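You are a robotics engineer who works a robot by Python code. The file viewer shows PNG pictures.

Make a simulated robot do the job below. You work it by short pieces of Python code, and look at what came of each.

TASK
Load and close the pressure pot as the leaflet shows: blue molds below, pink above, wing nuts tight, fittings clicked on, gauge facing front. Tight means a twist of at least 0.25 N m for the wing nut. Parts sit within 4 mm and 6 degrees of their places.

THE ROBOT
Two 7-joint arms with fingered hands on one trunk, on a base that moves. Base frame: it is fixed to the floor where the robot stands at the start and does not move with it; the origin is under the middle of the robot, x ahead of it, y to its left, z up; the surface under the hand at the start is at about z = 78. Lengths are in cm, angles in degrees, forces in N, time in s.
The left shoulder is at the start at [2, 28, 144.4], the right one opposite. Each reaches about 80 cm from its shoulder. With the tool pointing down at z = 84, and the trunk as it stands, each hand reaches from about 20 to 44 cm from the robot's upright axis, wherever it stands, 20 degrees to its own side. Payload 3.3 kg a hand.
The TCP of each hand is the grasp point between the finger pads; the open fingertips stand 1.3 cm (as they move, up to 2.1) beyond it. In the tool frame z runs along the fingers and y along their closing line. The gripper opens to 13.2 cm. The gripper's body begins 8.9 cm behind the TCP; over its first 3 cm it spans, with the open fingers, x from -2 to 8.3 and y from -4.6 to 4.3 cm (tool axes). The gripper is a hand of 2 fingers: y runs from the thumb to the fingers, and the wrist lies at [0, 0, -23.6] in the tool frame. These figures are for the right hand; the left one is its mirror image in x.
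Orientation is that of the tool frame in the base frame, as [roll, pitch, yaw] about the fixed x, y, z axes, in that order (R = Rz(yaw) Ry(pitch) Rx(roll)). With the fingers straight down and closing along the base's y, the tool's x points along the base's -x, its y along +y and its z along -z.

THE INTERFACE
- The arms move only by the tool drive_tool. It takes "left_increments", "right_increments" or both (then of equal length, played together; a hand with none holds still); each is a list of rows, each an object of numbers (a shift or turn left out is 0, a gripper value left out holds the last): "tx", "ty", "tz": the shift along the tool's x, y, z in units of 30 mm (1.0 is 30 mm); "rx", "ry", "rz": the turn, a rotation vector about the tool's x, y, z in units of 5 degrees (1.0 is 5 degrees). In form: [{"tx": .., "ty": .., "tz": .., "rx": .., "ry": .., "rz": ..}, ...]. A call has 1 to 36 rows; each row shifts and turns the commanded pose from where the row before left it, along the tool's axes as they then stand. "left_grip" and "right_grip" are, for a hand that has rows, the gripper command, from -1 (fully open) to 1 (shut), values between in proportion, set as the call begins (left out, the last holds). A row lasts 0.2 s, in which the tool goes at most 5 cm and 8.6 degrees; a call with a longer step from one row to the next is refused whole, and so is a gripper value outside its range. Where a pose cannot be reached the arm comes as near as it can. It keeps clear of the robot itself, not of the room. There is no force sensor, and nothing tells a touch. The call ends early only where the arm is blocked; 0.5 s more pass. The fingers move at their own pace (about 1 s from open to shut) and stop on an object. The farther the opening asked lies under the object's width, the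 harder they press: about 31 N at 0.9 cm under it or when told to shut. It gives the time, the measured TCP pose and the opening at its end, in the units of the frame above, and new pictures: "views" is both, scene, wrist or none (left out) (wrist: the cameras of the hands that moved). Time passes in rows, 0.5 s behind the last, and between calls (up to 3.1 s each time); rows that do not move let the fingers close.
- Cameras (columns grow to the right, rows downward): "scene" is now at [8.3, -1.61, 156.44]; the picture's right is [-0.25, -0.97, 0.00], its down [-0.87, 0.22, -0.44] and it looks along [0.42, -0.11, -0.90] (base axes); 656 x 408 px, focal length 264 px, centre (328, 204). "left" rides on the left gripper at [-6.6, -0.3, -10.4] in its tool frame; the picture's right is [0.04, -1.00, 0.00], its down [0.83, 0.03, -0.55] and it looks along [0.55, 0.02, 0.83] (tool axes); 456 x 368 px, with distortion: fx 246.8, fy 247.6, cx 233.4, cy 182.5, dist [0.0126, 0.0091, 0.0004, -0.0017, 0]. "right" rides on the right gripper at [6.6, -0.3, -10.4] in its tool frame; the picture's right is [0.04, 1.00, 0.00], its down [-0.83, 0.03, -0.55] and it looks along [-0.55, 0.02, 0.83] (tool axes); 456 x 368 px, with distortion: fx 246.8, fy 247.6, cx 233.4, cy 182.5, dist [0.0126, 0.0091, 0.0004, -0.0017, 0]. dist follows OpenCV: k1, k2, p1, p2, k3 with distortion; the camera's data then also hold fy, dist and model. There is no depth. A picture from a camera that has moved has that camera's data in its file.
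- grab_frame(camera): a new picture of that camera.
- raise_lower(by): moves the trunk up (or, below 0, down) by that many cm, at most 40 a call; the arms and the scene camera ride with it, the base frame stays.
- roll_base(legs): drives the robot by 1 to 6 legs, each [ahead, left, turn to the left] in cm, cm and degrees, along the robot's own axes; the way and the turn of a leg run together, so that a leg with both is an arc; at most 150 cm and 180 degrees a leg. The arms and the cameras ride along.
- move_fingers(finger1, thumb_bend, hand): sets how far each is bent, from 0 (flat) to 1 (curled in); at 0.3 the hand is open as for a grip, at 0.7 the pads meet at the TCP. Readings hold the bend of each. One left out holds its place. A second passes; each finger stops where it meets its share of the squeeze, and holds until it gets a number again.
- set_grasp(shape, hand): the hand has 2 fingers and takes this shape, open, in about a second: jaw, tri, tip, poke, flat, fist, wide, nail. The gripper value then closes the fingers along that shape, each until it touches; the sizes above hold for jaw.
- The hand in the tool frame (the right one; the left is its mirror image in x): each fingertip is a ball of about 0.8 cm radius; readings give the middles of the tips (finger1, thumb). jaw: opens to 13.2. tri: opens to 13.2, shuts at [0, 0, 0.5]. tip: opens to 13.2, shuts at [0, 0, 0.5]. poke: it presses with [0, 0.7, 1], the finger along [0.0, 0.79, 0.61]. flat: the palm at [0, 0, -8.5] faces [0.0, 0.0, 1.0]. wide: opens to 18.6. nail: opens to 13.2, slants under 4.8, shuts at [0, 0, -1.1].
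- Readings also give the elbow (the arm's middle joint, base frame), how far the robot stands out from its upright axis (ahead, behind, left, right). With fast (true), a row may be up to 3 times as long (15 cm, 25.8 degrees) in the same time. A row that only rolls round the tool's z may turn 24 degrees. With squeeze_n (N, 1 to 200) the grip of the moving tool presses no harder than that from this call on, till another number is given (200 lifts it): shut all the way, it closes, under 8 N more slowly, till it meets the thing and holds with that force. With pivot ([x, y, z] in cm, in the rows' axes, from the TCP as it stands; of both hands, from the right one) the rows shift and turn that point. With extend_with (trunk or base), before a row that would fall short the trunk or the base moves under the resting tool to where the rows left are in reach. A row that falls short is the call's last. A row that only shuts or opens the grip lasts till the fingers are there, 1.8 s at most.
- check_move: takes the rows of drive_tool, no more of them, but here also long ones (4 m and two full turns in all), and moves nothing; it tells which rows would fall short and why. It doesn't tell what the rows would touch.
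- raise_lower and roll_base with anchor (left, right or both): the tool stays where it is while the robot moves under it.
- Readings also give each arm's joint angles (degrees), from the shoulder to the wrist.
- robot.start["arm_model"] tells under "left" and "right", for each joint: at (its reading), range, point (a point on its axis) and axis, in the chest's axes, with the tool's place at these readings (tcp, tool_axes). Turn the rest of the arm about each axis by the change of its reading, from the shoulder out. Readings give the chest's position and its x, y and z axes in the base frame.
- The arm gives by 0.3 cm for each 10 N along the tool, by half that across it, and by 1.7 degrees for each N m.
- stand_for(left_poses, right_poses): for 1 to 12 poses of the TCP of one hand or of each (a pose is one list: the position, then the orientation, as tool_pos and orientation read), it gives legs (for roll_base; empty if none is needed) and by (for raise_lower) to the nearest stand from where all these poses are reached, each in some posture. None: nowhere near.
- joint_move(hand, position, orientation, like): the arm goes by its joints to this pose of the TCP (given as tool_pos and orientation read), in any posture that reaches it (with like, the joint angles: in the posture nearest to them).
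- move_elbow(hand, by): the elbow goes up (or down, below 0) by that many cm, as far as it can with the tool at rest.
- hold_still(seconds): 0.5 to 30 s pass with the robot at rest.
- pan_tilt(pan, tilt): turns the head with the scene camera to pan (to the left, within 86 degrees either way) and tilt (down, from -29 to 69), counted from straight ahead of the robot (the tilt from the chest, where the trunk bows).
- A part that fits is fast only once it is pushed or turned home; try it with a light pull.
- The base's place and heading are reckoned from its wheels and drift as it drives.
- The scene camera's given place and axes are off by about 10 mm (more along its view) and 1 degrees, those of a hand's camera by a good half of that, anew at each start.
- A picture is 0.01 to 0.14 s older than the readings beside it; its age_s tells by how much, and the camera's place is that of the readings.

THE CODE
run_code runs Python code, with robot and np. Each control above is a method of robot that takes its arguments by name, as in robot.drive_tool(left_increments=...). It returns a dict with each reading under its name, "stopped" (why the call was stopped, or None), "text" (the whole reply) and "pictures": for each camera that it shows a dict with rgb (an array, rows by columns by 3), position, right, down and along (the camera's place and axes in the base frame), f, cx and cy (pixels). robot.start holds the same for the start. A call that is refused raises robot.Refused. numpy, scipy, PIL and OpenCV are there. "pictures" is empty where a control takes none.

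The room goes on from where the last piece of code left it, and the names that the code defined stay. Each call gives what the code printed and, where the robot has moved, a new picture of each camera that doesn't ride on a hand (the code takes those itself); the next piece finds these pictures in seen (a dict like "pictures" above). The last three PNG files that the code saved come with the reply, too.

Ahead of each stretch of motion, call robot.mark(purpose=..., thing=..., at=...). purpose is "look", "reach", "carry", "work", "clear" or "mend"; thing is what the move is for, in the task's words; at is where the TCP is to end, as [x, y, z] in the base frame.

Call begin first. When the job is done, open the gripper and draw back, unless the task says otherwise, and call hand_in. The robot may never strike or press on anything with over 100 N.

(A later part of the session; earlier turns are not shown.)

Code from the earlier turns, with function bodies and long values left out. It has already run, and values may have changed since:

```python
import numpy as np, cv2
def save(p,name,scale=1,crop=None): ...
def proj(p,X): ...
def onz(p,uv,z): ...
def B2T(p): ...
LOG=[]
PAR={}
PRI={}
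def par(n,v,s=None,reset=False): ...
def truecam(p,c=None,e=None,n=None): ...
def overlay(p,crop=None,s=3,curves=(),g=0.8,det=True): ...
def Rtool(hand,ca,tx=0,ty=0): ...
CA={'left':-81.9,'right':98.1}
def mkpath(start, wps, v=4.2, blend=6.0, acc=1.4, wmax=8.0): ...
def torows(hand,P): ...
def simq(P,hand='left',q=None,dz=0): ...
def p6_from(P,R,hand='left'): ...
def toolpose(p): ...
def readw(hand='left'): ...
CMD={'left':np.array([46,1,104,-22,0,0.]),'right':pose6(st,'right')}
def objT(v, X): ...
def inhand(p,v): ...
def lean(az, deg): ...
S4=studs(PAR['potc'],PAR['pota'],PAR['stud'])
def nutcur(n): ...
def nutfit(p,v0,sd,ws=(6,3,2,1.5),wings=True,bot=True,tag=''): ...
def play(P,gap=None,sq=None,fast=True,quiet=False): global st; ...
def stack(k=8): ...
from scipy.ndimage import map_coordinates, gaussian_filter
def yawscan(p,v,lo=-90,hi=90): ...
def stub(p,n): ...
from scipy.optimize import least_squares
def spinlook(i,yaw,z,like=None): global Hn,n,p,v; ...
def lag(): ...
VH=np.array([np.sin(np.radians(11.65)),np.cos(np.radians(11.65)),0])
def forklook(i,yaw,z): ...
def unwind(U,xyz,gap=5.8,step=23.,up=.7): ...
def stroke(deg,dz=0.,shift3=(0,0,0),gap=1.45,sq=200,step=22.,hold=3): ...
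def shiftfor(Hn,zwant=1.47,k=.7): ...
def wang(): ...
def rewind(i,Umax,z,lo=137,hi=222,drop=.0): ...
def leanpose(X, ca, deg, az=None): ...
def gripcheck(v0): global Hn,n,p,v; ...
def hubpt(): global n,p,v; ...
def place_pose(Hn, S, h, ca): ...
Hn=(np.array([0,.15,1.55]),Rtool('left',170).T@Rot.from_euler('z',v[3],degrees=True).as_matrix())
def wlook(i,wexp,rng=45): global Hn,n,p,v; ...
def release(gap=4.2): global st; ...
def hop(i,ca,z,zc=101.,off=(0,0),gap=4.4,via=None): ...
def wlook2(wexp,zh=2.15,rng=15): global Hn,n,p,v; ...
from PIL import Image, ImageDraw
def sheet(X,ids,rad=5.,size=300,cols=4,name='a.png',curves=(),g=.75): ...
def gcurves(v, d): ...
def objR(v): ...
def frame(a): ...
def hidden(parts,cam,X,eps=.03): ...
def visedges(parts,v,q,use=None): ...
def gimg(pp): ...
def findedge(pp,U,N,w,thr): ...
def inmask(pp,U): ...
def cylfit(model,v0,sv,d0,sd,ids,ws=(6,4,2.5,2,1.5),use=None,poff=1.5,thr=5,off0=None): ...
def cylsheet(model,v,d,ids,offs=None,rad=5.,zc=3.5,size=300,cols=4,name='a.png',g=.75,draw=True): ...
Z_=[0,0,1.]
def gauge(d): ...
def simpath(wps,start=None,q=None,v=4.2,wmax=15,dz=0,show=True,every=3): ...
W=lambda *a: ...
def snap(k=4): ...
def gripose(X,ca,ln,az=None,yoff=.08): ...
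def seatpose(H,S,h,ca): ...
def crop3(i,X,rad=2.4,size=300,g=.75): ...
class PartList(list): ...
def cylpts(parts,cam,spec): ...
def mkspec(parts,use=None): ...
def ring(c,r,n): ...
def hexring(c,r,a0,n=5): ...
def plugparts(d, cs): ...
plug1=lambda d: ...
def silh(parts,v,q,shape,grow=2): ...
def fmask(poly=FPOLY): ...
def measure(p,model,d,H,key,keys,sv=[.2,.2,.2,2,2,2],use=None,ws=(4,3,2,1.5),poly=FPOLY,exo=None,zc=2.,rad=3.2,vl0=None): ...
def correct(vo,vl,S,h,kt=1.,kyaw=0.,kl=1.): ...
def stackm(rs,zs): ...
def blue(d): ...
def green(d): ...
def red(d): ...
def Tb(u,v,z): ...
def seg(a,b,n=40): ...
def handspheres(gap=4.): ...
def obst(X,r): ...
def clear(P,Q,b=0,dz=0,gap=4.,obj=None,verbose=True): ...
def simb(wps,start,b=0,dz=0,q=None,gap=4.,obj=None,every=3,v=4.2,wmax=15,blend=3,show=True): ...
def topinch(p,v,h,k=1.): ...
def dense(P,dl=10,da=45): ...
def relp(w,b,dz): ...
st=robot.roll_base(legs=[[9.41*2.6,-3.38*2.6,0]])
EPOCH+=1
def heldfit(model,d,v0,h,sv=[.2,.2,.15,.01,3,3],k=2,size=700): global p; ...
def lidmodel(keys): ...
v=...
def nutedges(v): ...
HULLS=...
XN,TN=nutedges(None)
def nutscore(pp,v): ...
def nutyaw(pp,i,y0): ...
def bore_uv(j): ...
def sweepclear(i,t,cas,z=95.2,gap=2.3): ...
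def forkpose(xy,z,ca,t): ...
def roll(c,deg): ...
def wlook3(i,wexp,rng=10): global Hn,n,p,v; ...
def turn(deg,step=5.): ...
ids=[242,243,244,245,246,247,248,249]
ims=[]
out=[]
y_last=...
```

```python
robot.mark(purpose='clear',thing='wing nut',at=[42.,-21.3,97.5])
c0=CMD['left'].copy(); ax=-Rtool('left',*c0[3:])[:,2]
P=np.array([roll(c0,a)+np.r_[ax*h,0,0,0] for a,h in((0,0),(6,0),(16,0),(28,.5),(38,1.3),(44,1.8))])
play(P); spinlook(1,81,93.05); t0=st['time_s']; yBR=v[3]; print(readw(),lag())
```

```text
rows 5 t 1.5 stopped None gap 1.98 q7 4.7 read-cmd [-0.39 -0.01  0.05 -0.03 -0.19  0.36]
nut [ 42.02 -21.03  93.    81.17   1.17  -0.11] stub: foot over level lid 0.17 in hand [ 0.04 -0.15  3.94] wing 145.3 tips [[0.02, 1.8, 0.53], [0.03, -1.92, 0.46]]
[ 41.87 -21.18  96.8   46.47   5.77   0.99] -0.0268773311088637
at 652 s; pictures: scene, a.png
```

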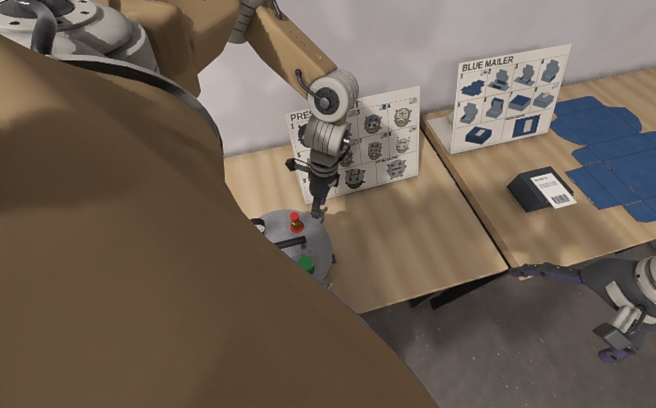

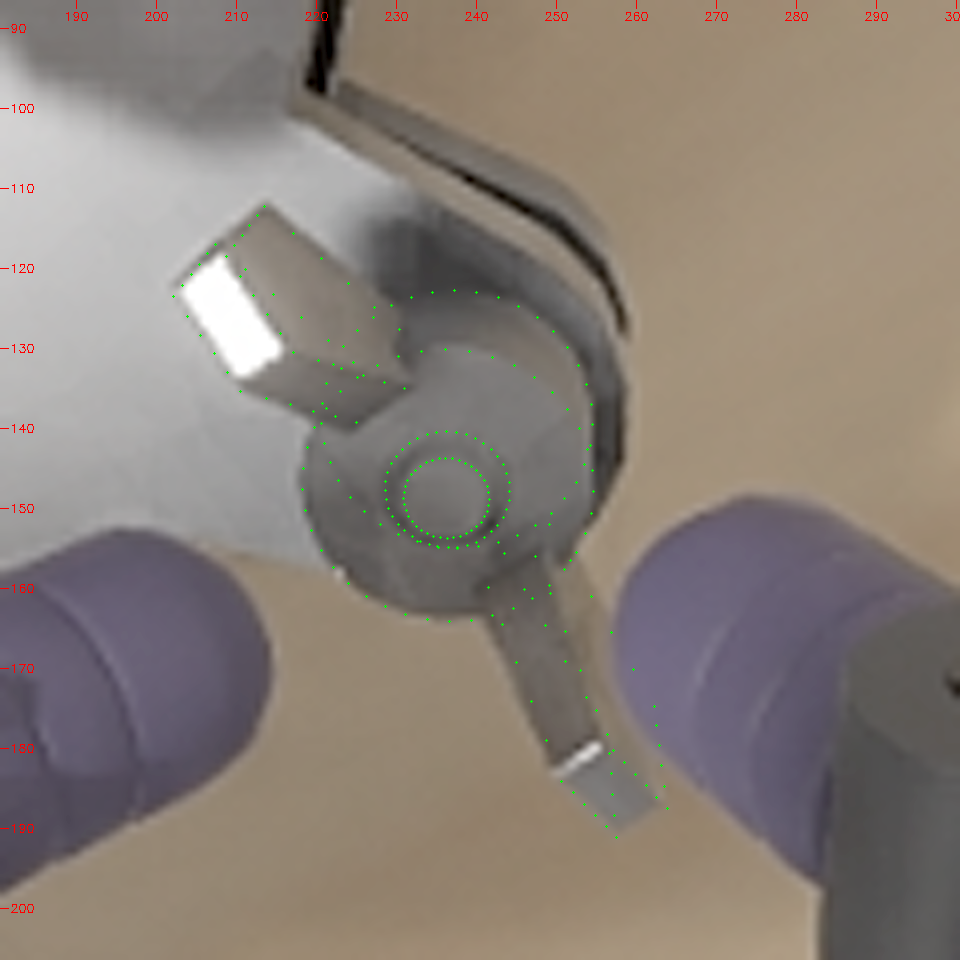

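```python
A0=stack(4); st=robot.hold_still(seconds=25); spinlook(1,81,93.05); A1=stack(4); print('dt',st['time_s']-t0,'yaw change',v[3]-yBR)
D=np.abs(A1-A0).mean(2)[100:200,190:290]; Image.fromarray(cv2.resize(np.clip(D*6,0,255).astype(np.uint8),(600,600),interpolation=cv2.INTER_NEAREST)).save('b.png')
```

```text
nut [ 42.04 -21.02  93.06  81.51   0.87   0.06] stub: foot over level lid 0.16 in hand [ 0.02 -0.16  3.87] wing 144.9 tips [[0.02, 1.8, 0.53], [0.03, -1.92, 0.46]]
dt 25.0 yaw change 0.34176608225580196
at 677 s; pictures: scene, a.png, b.png
```

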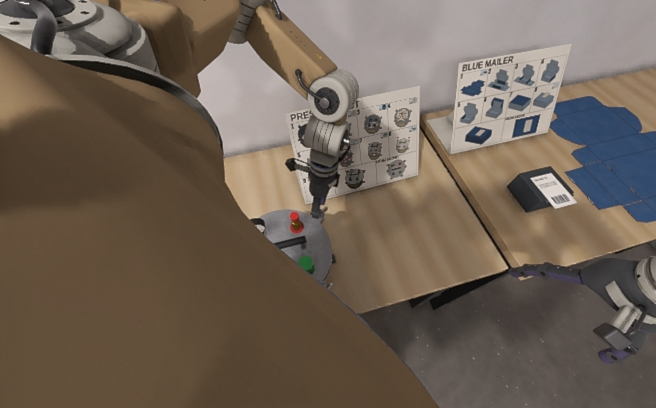

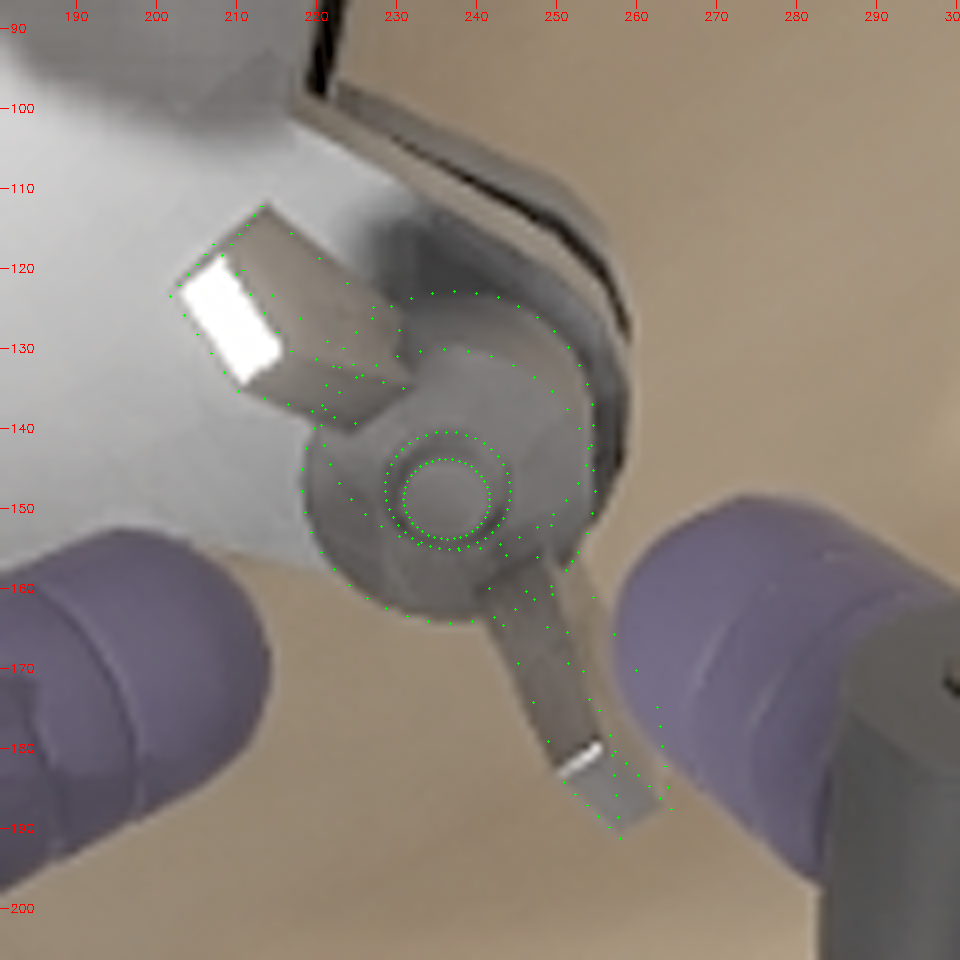

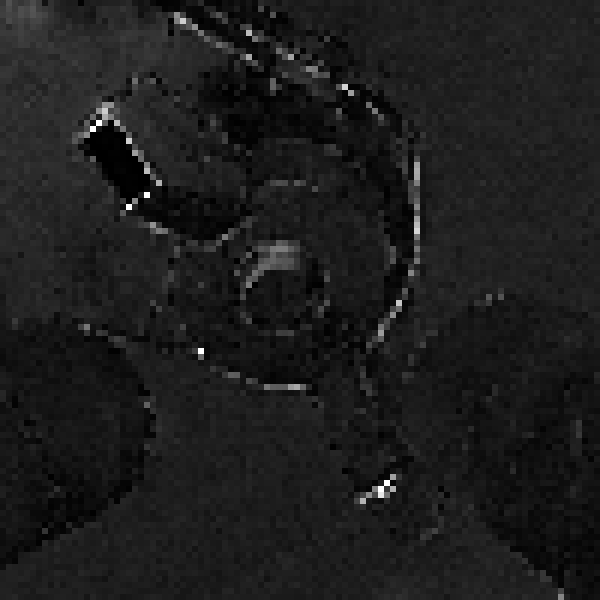

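```python
p=snap(2); q=truecam(p); P_,R_=toolpose(p); save(overlay(p,(0,130,456,368),2.4,g=.7,det=False),'a.png')
for ln in(11,13,15):
    print(ln,[(az,min(d for a,k,d in sweepclear(0,lean(az,ln),range(20,-110,-5),z=95.28,gap=2.45))) for az in(30,45,60,75,90)])
tBL=lean(60,13.); c=CMD['left'].copy(); e=forkpose(S4[0][:2]+[.2,-.05],95.2,52,tBL); e[:3]-=Rtool('left',*e[3:])[:,2]*1.8
P,Q=simb([np.r_[c[:2]+[.6,-.3],99.8,c[3:]],np.r_[49,-13,102.5,48,0,0],np.r_[50.5,-2,102.,50,tBL],(e,1.8)],c,gap=2.0,wmax=20,every=2,blend=2); print(robot.check_move(left_increments=torows('left',P))['text'].split('\n')[0])
H_=np.array([roll(e,a) for a in range(0,-200,-20)]); Q2=simq(H_,q=Q[-1,4:11]); print(np.round(Q2[::2,3:12])); print(robot.check_move(left_increments=torows('left',np.r_[P,H_[1:]]))['text'].split('\n')[0])
```

```text
11 [(30, 0.2), (45, 0.3), (60, 0.4), (75, 0.3), (90, 0.3)]
13 [(30, 0.4), (45, 0.5), (60, 0.5), (75, 0.5), (90, 0.4)]
15 [(30, 0.5), (45, 0.6), (60, 0.7), (75, 0.7), (90, 0.6)]
[[  42.  -21.   97.   46.   78.   53. -119.  111.  -60.  -15.    3.    0.   56.  -15.  138.]
 [  43.  -21.  100.   47.   83.   57. -118.  117.  -64.  -14.    5.    0.   58.  -13.  140.]
 [  47.  -15.  102.   48.   86.   77. -120.  129.  -64.  -20.   -4.    0.   61.   -4.  142.]
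 [  50.   -8.  102.   49.   84.  106. -123.  135.  -52.  -23.  -31.    0.   60.   11.  143.]
 [  50.   -2.  101.   50.   83.  127. -132.  131.  -39.  -16.  -59.    0.   54.   20.  144.]
 [  48.    0.   99.   51.   88.  130. -142.  129.  -34.  -19.  -66.    0.   53.   21.  142.]
 [  47.    2.   97.   52.  100.  143. -144.  126.  -46.  -22.  -74.    0.   47.   25.  137.]]
   clear: [('hand-nut', -0.3, 0), ('hand-red', 2.0, 3), ('hand-pot', 2.6, 0), ('hand-gauge', 3.5, 6)]
every row is in reach
[[  52.  100.  143. -144.  126.  -46.  -22.  -74.    0.]
 [  12.  100.  143. -144.  126.  -46.  -22. -114.    0.]
 [ -28.  100.  143. -144.  126.  -46.  -22. -154.    0.]
 [ -68.  -63.  103.  -45.  126.   29.  -19. -169.    1.]
 [-108.  -46.   61.    7.  141.  -81.  -46. -169.    6.]]
left hand would fall short: row 18, 19, 20, 21 (row 18: joint 7 at its end (1 is at the shoulder); short by 0.1 cm and 8.0 degrees; another posture of the arm reaches the last pose; with extend_with the robot looks for a place from which the rows are in reach)
at 677 s; pictures: scene, a.png
```

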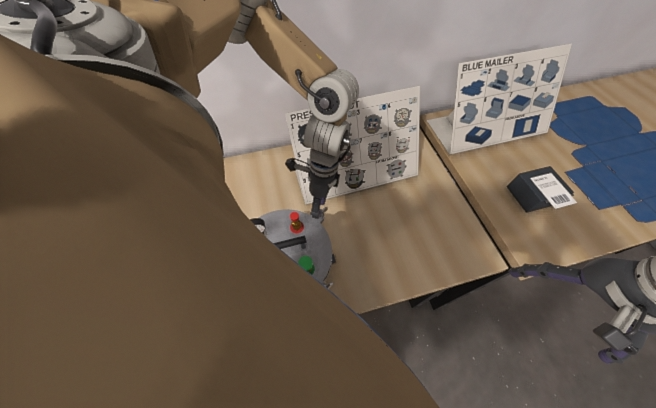

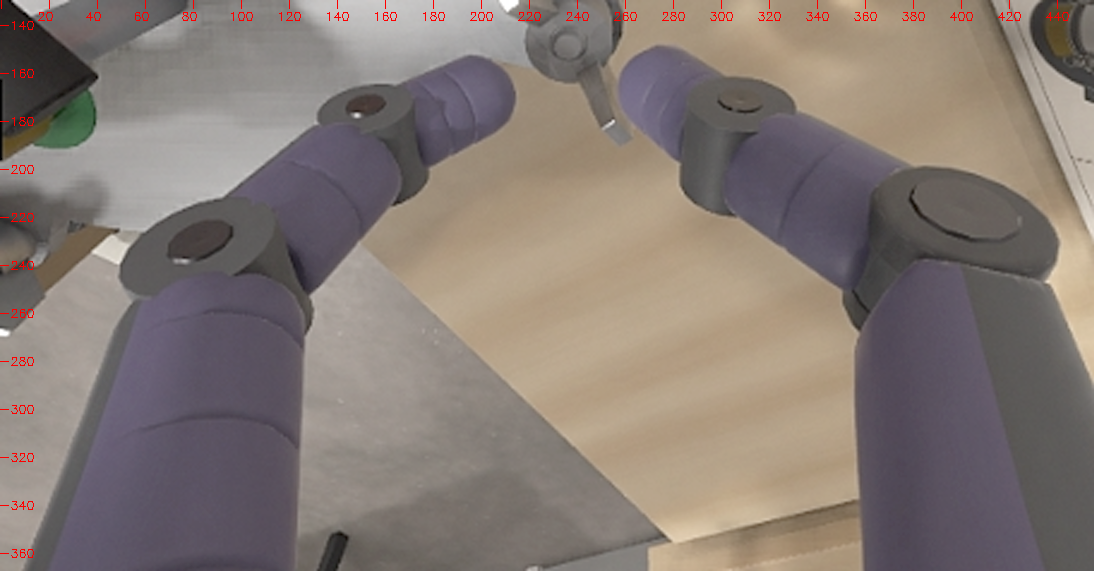

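```python
b=23.; c=CMD['left'].copy(); e=forkpose(S4[0][:2],95.2,52,tBL); e[:3]-=Rtool('left',*e[3:])[:,2]*1.8
hi=e.copy(); hi[:3]+=[2.2,1.0,6.6]; up=relp(hi,b,0); print(B2T(up[:3]),B2T(hi[:3]))
P,Q=simb([np.r_[c[:2]+[.4,-.3],99.6,c[3:]],up],c,gap=2.0,blend=1.5,every=2)
HS=handspheres(2.); sw=[obst(up[:3]+k*VH+HS[:,:3]@Rtool('left',*up[3:]).T,HS[:,3]) for k in np.arange(0,b+1,1.)]; print({k:round(min(s[k].min() for s in sw),1) for k in sw[0]})
P2,Q2=simb([(e,1.8)],hi,b=b,q=Q[-1,4:11],gap=2.0)
H_=np.array([relp(roll(e,a),b,0) for a in range(0,-170,-20)]); r=robot.check_move(left_increments=torows('left',np.r_[P,H_]))['text']; print(r.split('\n')[0]); print(np.round(simq(H_,q=Q2[-1,4:11])[::2,3:12]))
```

```text
[ 47.39 -10.41 103.54] [ 47.39  12.59 103.54]
[[  42.  -21.   97.   46.   78.   53. -119.  111.  -60.  -15.    3.    0.   56.  -15.  138.]
 [  43.  -21.   99.   47.   83.   56. -118.  116.  -63.  -14.    5.    0.   57.  -14.  140.]
 [  44.  -20.  103.   51.   84.   78. -117.  131.  -54.  -22.   -3.    0.   61.   -4.  141.]
 [  44.  -20.  104.   52.   84.   83. -117.  133.  -51.  -23.   -7.    0.   61.   -1.  142.]]
   clear: [('hand-nut', -0.3, 0), ('hand-pot', 2.6, 0), ('hand-red', 2.8, 0)]
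{'leaf': np.float64(19.6), 'wall': np.float64(34.4), 'table': np.float64(24.1), 'pot': np.float64(9.1), 'nut': np.float64(6.5), 'bar': np.float64(8.2), 'gauge': np.float64(1.7), 'blue': np.float64(12.0), 'red': np.float64(3.0), 'green': np.float64(12.5)}
[[  49.    3.  104.   52.   84.   83. -117.  133.  -51.  -23.   -7.    0.   66.   21.  142.]
 [  48.    2.   99.   52.   76.   75. -120.  127.  -40.  -28.  -10.    0.   65.   18.  140.]
 [  47.    2.   97.   52.   72.   71. -121.  123.  -35.  -29.  -11.    0.   65.   16.  139.]]
   clear: [('hand-nut', -0.1, 5), ('hand-pot', 2.9, 5), ('hand-gauge', 4.2, 5)]
every row is in reach
[[  52.   72.   71. -121.  123.  -35.  -29.  -11.    0.]
 [  12.   74.   70. -124.  123.  -34.  -29.  -51.    0.]
 [ -28.   76.   70. -126.  123.  -33.  -29.  -91.    0.]
 [ -68.   78.   69. -129.  123.  -32.  -29. -130.    0.]
 [-108.   85.   67. -139.  123.  -27.  -28. -169.    0.]]
at 677 s; pictures: scene
```

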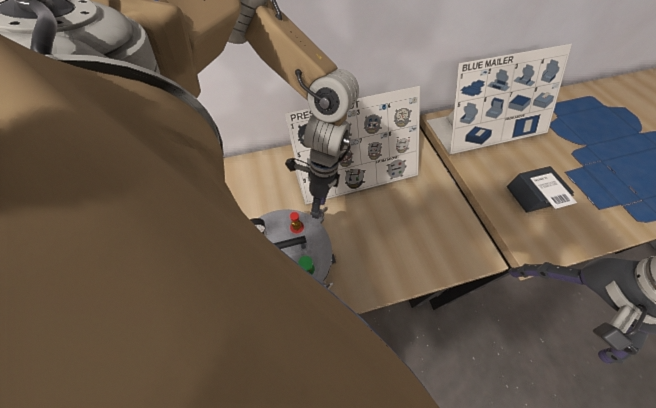

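```python
up[2]+=1.; P,Q=simb([np.r_[c[:2]+[.4,-.3],99.6,c[3:]],up],c,gap=2.0,blend=1.5,show=False)
r=robot.check_move(left_increments=torows('left',P))['text']; assert 'every row' in r,r
robot.mark(purpose='reach',thing='wing nut',at=[46.5,1.32,95.2])
play(P); ca_before=CMD['left'][3]; rb=readw()-CMD['left']
st=robot.roll_base(legs=[[-9.41*2.3,3.38*2.3,0]]); print(st['stopped'],st['robot x, y, heading'])
EPOCH+=1; par('ep5',PAR['ep4'].copy(),PRI['ep2'][1],reset=True)
w=readw(); w[3]=ca_before+(w[3]-ca_before+180)%360-180; CMD['left']=w-rb; CA['left']=CMD['left'][3]; print(CMD['left'],B2T(CMD['left'][:3]))
p=snap(3); KEYS=['green','blue','red','white']; p['ex']=fmask()
vl,_,_=cylfit(lidmodel(KEYS),PAR['lidp'].copy(),[.6,.6,.2,.6,.3,.3],np.zeros(1),[1e-3],[p['id']],ws=(8,6,4,3,2,1.5),poff=.01,thr=2.5)
Xl=visedges(lidmodel(KEYS)(None),vl,truecam(p))[1]; SB=objT(vl,(np.r_[S4[0][:2],PAR['lidp'][2]]-PAR['lidp'][:3])@objR(PAR['lidp'])[1]); print(SB)
par('fin0',np.r_[SB+[0,0,.08],82,0,0],np.ones(6),reset=True)
save(overlay(p,(60,0,400,260),3,g=.8,det=False,curves=[Xl[inmask(p,proj(truecam(p),Xl))]]+nutcur('fin0')),'a.png')
```

```text
clear: [('hand-nut', -0.3, 0), ('hand-pot', 2.6, 0), ('hand-red', 2.8, 0)]
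rows 5 t 2.1 stopped None gap 1.98 q7 -4.6 read-cmd [-0.12  0.06  0.03 -0.27 -0.04  0.17]
None [8.6, 21.12, -81.4]
[ 48.94   3.41 104.39  52.   -11.26   6.5 ] [ 47.24  13.22 104.39]
pose [ 36.32  -7.99  92.51 -11.44  -0.22   0.26] +- [0.03 0.02 0.08 0.5  0.25 0.25] 
 dims [-0.] 
 offs [-0. -0.] n [66] med 0.28183798580299313
[46.29  1.61 92.42]
at 681 s; pictures: scene, a.png
```

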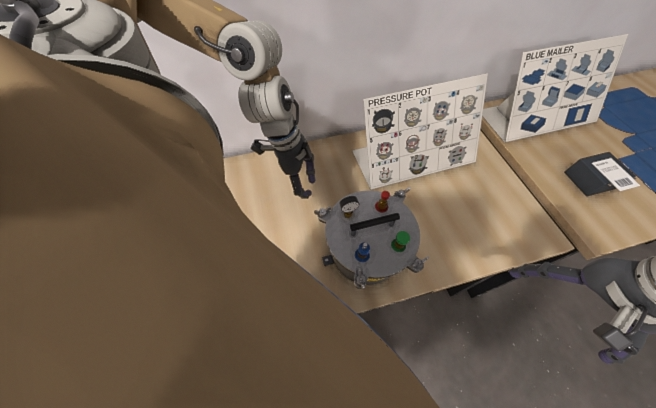

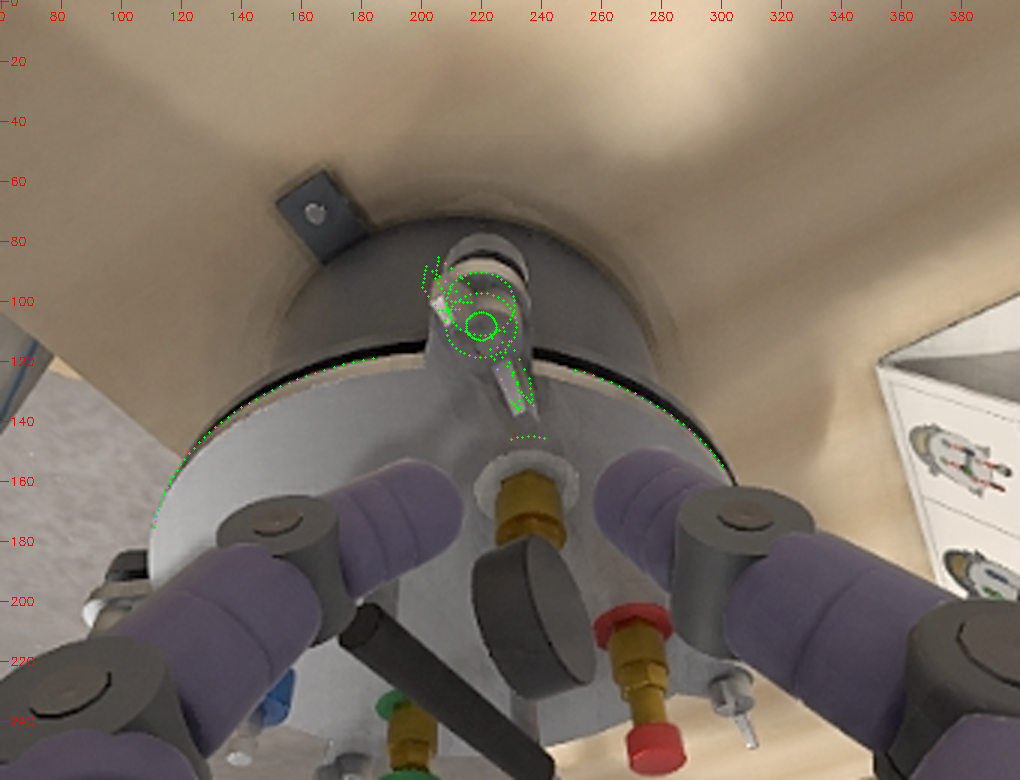

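```python
p.pop('ex',None); v=np.r_[S4[0][:2],93.03,84,0,0]; v,n=nutfit(p,v,[.4,.4,.05,10,.3,.3],ws=(5,3,2),wings=False); qq=dict(p); qq['rgb']=p['A'].astype(np.uint8); v[3]=yawscan(qq,v,-30,30)[0]; print(v)
save(overlay(qq,(180,70,270,160),8,curves=nutcur(n),g=.7,det=False),'b.png')
assert np.hypot(*(v[:2]-S4[0][:2]))<.6
P_,R_=toolpose(p); off=CMD['left'][:3]-P_; e=forkpose(v[:2]+off[:2],95.2+off[2],52,tBL); e[:3]-=Rtool('left',*e[3:])[:,2]*2.1
P=mkpath(CMD['left'],[(e,2.4)],v=3,blend=1); play(P)
spinlook(0,84,93.03); pS=p; print(readw(),lag())
```

```text
[46.39  1.07 93.04 87.07 -0.02  0.02]
rows 5 t 1.5 stopped None gap 1.98 q7 -10.8 read-cmd [-0.24  0.04 -0.04 -0.27  0.04  0.11]
nut [46.98  2.23 94.23 80.55  0.22 -0.41] stub: foot over level lid 1.26 in hand [-1.44  0.29  2.59] wing 150.6 tips [[0.02, 1.8, 0.53], [0.03, -1.92, 0.46]]
[ 46.59   1.61  96.94  51.73 -11.22   6.61] -0.26704623037991837
at 682 s; pictures: scene, b.png, a.png
```

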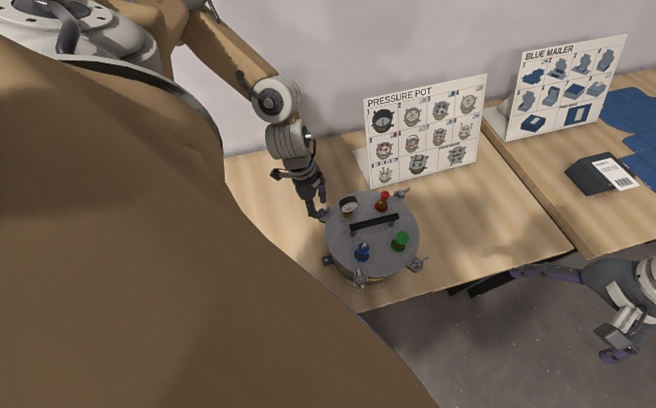

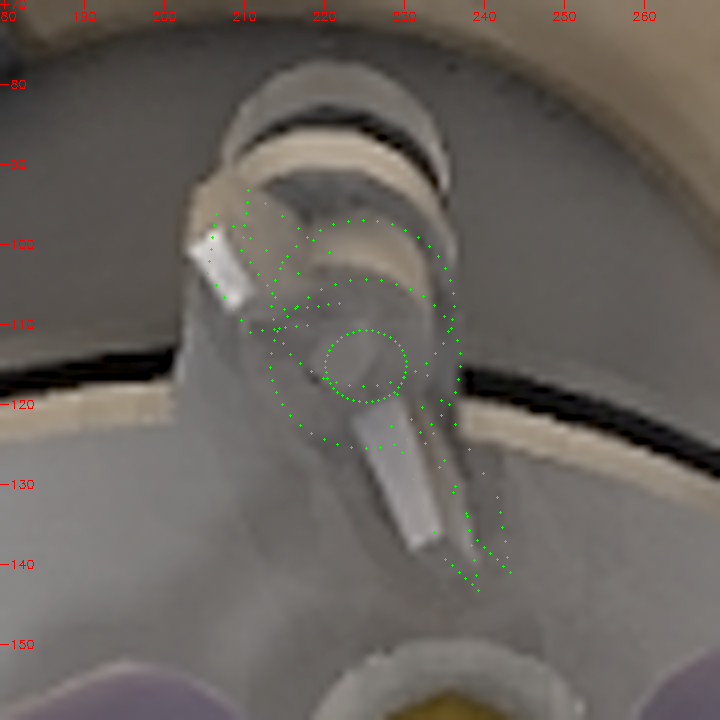

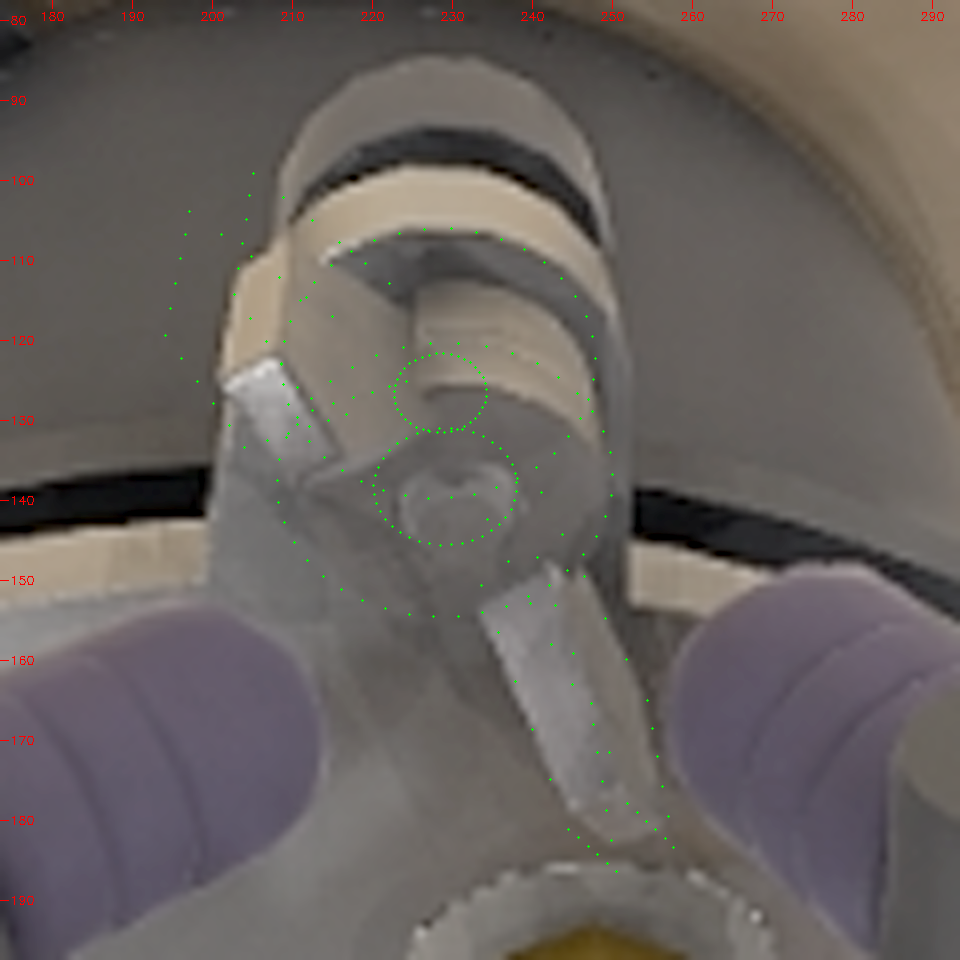

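```python
def nutvis(q,v):
    o,R=objR(v); cam=(q['position']-o)@R; Xb,Tb_=ring([0,0,0],.99,30); X=np.r_[XN,Xb]; T=np.r_[TN,Tb_]; hid=hidden([([0,0,.6],Z_,.99,.605)],cam,X); D=cam-X; D/=np.linalg.norm(D,axis=1)[:,None]; Y=X[:,None]+np.arange(.08,5,.08)[None,:,None]*D[:,None]
    for Hq in HULLS: hid|=((Y@Hq[:,:3].T+Hq[:,3]).max(-1)<-.02).any(1)
    return X[~hid],T[~hid]
def purple(pp):
    A=gaussian_filter(pp.get('A',pp['rgb']).astype(float),(1,1,0)); m=((A[...,2]-A[...,1])>7)&((A[...,2]-A[...,0])>3); return cv2.dilate(m.astype(np.uint8),np.ones((3,3),np.uint8))>0
def nutfit2(pp,v0,sd,ws=(3,2,1.5,1.5),show=True):
    q=truecam(pp); sd=np.array(sd); x=v0.copy(); pm=purple(pp)
    for w in ws:
        X,T=nutvis(q,x); U=proj(q,objT(x,X)); Tn=proj(q,objT(x,X+.01*T))-U; Tn/=np.linalg.norm(Tn,axis=1)[:,None]+1e-12; N=np.c_[Tn[:,1],-Tn[:,0]]; I=U.astype(int); m=~pm[I[:,1],I[:,0]]
        Uo,ok=findedge(pp,U[m],N[m],w,3.5); Xk,Uo,Nk=X[m][ok],Uo[ok],N[m][ok]
        def res(z): r=((proj(q,objT(v0+z*sd,Xk))-Uo)*Nk).sum(1)/max(.5,w/3); return np.r_[np.sign(r)*np.sqrt(np.log1p(r*r)),z]
        x=v0+least_squares(res,(x-v0)/sd).x*sd
    if show:
        qq=dict(pp); qq['rgb']=pp.get('A',pp['rgb']).astype(np.uint8); u=proj(q,objT(x,np.array([0,0,1.3]))); save(overlay(qq,(int(u[0])-62,int(u[1])-55,int(u[0])+62,int(u[1])+55),7,curves=[objT(x,nutvis(q,x)[0])],g=.7,det=False),'a.png')
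    return x
p=snap(4); X0=onz(truecam(p),np.array([230.5,140.3]),94.25); vn=nutfit2(p,np.r_[X0[:2],93.04,82,0,0],[.2,.2,.1,5,.3,.3]); print(vn,inhand(p,vn)[0]); pS=p
```

```text
[46.4   1.36 93.09 81.03 -0.12 -0.11] [-0.68  0.25  3.93]
at 682 s; pictures: a.png
```

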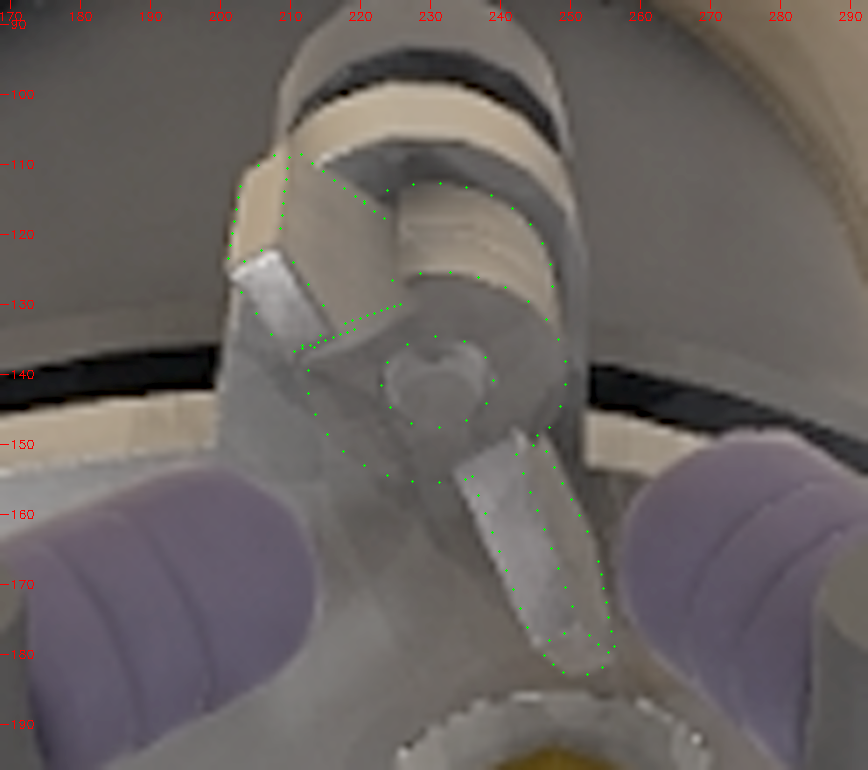

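```python
HF=1.74; c0=CMD['left'].copy(); e=topinch(pS,vn,HF); print(e-c0)
robot.mark(purpose='work',thing='wing nut',at=[float(x) for x in e[:3]])
P=np.array([roll(c0+(e-c0)*f,a) for f,a in zip([0,.3,.75,1,1,1,1,1],[0,-.5,-2,-9,-20,-31,-39,-44])])
play(P)
def wlook4(wexp,rng=6):
    global p,v,Hn
    p=snap(2); P_,R_=toolpose(p); ca=p6_from(P_,R_)[3]; v=np.r_[P_+R_@[0,0.06,.45]-[0,0,HF],ca-wexp+180,0,0]
    v=nutfit2(p,v,[.15,.15,.1,rng,.3,.3],ws=(4,3,2,1.5,1.5)); o=(v[:3]+[0,0,HF]-P_)@R_; w=(ca-v[3])%180
    print('ca %.1f yaw %.1f w %.1f'%(CMD['left'][3],v[3]%180,w),'axis pt in hand',o,'lag %.2f'%lag(),'q7',st['left_joint angles'][6],'gap',st['left_finger_gap'],'tips',st['left_fingertips'],'read-cmd',readw()-CMD['left']); return w
wlook4(112)
save(overlay(p,None,2,g=.8,det=False),'b.png')
```

```text
[-0.12 -0.05 -1.81  0.    0.    0.  ]
rows 7 t 1.9 stopped None gap 2.16 q7 -54.9 read-cmd [-0.18 -0.11  0.18  1.4  -0.32  0.25]
ca 8.0 yaw 80.0 w 109.2 axis pt in hand [-0.    0.18  0.61] lag 1.40 q7 -54.9 gap 2.16 tips [[-0.01, 2.01, 0.65], [0.04, -1.99, 0.53]] read-cmd [-0.18 -0.11  0.18  1.4  -0.32  0.25]
at 684 s; pictures: scene, a.png, b.png
```

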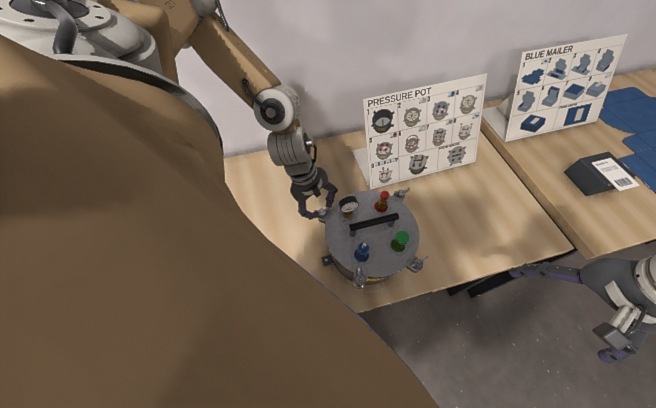

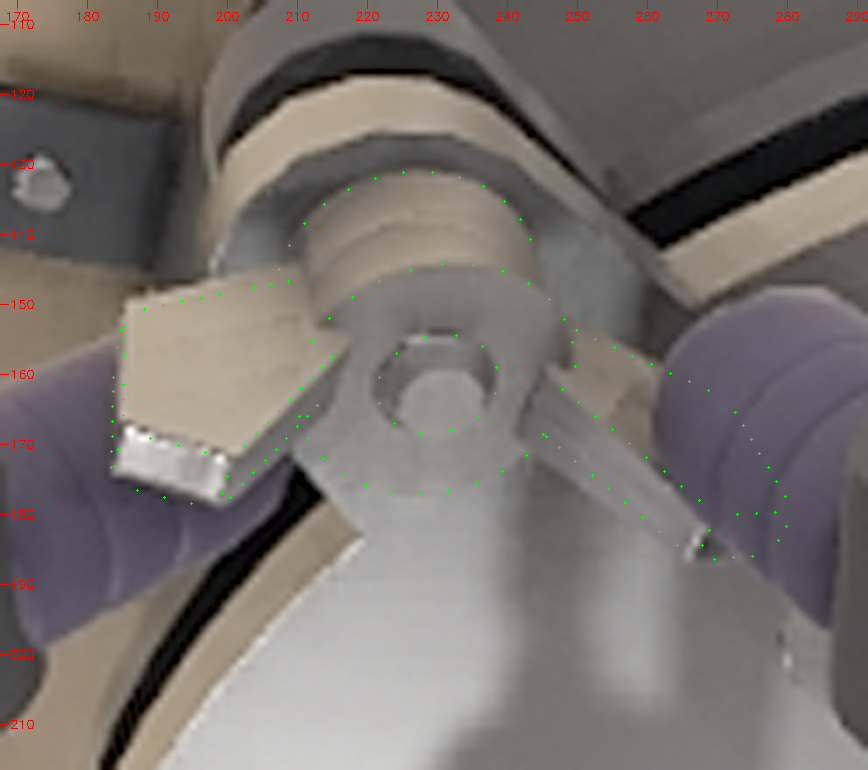

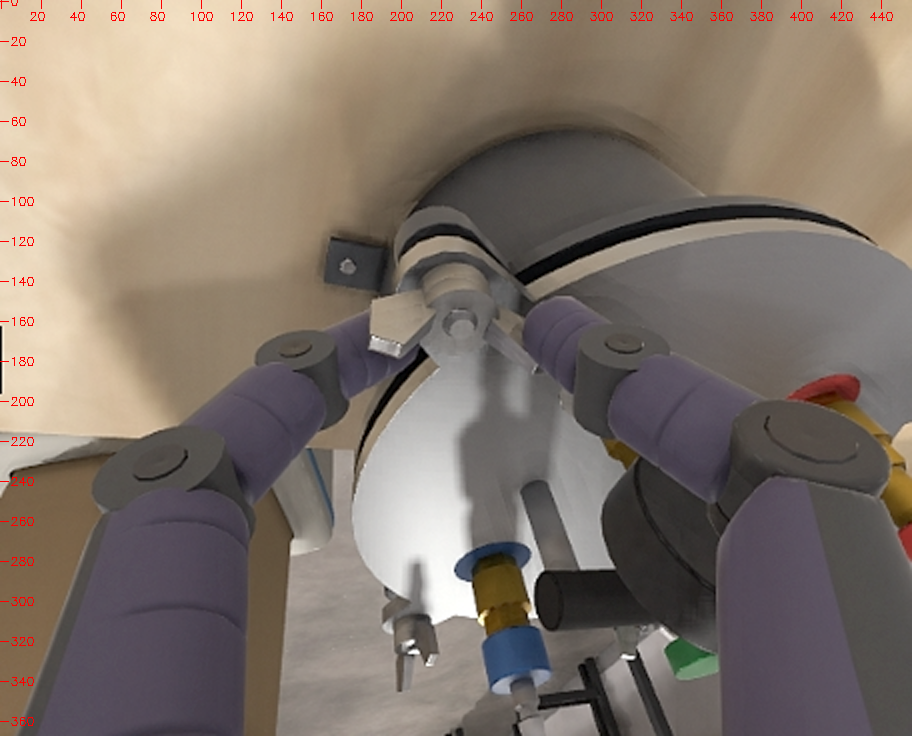

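```python
c0=CMD['left'].copy(); e=roll(c0+[0,.06,-.2,0,0,0],-5); play(np.array([c0,(c0+e)/2,e]),quiet=True); w=wlook4(109); y_last=v[3]
for k in range(5):
    turn(-5,step=2.5); w=wlook4(w,4); dy=(v[3]-y_last+90)%180-90; y_last=v[3]
    if lag()>3.8 or w<104.5 or dy>-2.2 or st['stopped']: break
save(overlay(p,None,2,g=.8,det=False),'b.png')
```

```text
ca 3.0 yaw 76.0 w 108.3 axis pt in hand [0.01 0.12 0.57] lag 1.46 q7 -60.2 gap 2.31 tips [[0.02, 2.04, 0.56], [-0.06, -2.05, 0.46]] read-cmd [-0.22 -0.16  0.21  1.46  0.05  0.5 ]
ca -2.0 yaw 67.9 w 111.6 axis pt in hand [-0.02  0.08  0.5 ] lag 1.57 q7 -64.9 gap 2.3 tips [[-0.02, 1.89, 0.49], [-0.06, -2.05, 0.46]] read-cmd [-0.23 -0.12  0.18  1.57  0.06  0.13]
ca -7.0 yaw 62.7 w 112.4 axis pt in hand [-0.04  0.08  0.45] lag 2.10 q7 -69.0 gap 2.33 tips [[-0.02, 1.89, 0.49], [-0.06, -2.05, 0.46]] read-cmd [-0.18 -0.05  0.1   2.1   0.12  0.12]
ca -12.0 yaw 58.5 w 111.6 axis pt in hand [-0.05  0.06  0.46] lag 2.12 q7 -74.4 gap 2.31 tips [[0.05, 1.82, 0.54], [-0.06, -2.05, 0.46]] read-cmd [-0.18 -0.03  0.11  2.12  0.06  0.16]
ca -17.0 yaw 53.7 w 111.5 axis pt in hand [-0.05  0.06  0.45] lag 2.43 q7 -79.2 gap 2.33 tips [[0.05, 1.82, 0.54], [-0.06, -2.05, 0.46]] read-cmd [-0.18 -0.02  0.09  2.43 -0.1   0.21]
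ca -22.0 yaw 51.4 w 109.1 axis pt in hand [-0.04  0.05  0.46] lag 2.71 q7 -83.8 gap 2.33 tips [[-0.05, 1.92, 0.55], [-0.06, -2.05, 0.46]] read-cmd [-0.19 -0.02  0.08  2.71  0.02  0.11]
at 688 s; pictures: scene, a.png, b.png
```

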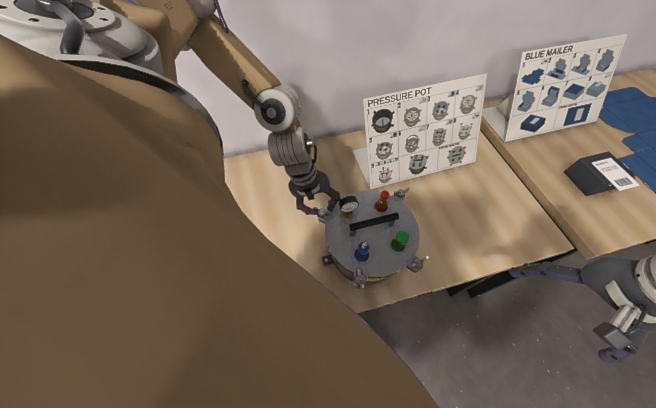

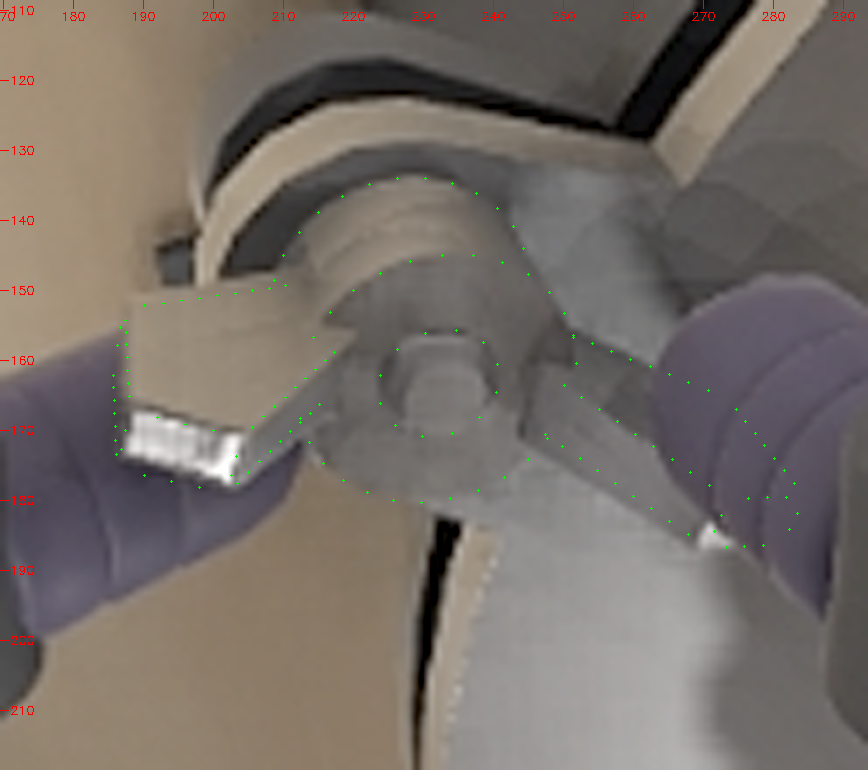

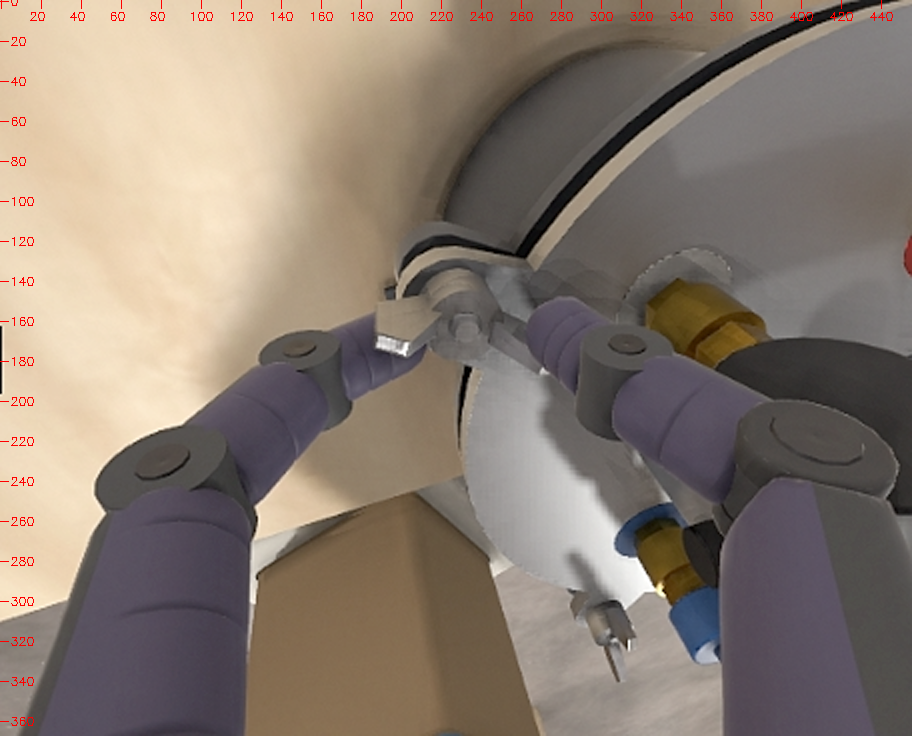

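```python
l_last=lag()
for k in range(7):
    turn(-3,step=1.5); w=wlook4(w,3); dl=lag()-l_last; l_last=lag()
    if lag()>4.3 or dl>1.0 or w<104.5 or st['stopped']: break
save(overlay(p,None,2,g=.8,det=False),'b.png')
```

```text
ca -25.0 yaw 47.8 w 109.5 axis pt in hand [-0.06  0.01  0.42] lag 2.57 q7 -87.3 gap 2.35 tips [[-0.02, 1.86, 0.49], [-0.06, -2.05, 0.46]] read-cmd [-0.18  0.    0.14  2.57 -0.03  0.46]
ca -28.0 yaw 45.7 w 108.5 axis pt in hand [-0.03  0.    0.46] lag 2.35 q7 -90.3 gap 2.38 tips [[-0.02, 1.86, 0.49], [-0.06, -2.05, 0.46]] read-cmd [-0.18  0.    0.14  2.35  0.02  0.13]
ca -31.0 yaw 42.9 w 108.9 axis pt in hand [-0.05  0.01  0.42] lag 2.83 q7 -92.9 gap 2.38 tips [[-0.02, 1.86, 0.49], [0.05, -2.23, 0.57]] read-cmd [-0.18  0.    0.13  2.83  0.14  0.49]
ca -34.0 yaw 39.6 w 109.2 axis pt in hand [-0.04  0.01  0.43] lag 2.93 q7 -95.3 gap 2.39 tips [[-0.02, 1.86, 0.49], [0.02, -2.11, 0.51]] read-cmd [-0.19 -0.01  0.12  2.93  0.21  0.16]
ca -37.0 yaw 36.9 w 108.7 axis pt in hand [-0.03 -0.01  0.46] lag 2.97 q7 -99.0 gap 2.39 tips [[-0.02, 1.86, 0.49], [0.0, -2.17, 0.52]] read-cmd [-0.17  0.02  0.13  2.97  0.12  0.42]
ca -40.0 yaw 34.4 w 108.7 axis pt in hand [-0.06 -0.02  0.4 ] lag 3.11 q7 -101.1 gap 2.37 tips [[-0.02, 1.86, 0.49], [0.0, -2.17, 0.52]] read-cmd [-0.17  0.01  0.13  3.11  0.36  0.3 ]
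ca -43.0 yaw 31.7 w 108.5 axis pt in hand [-0.05 -0.    0.44] lag 3.22 q7 -104.0 gap 2.38 tips [[-0.02, 1.86, 0.49], [0.0, -2.17, 0.52]] read-cmd [-0.17  0.01  0.13  3.22  0.28  0.16]
at 693 s; pictures: scene, a.png, b.png
```

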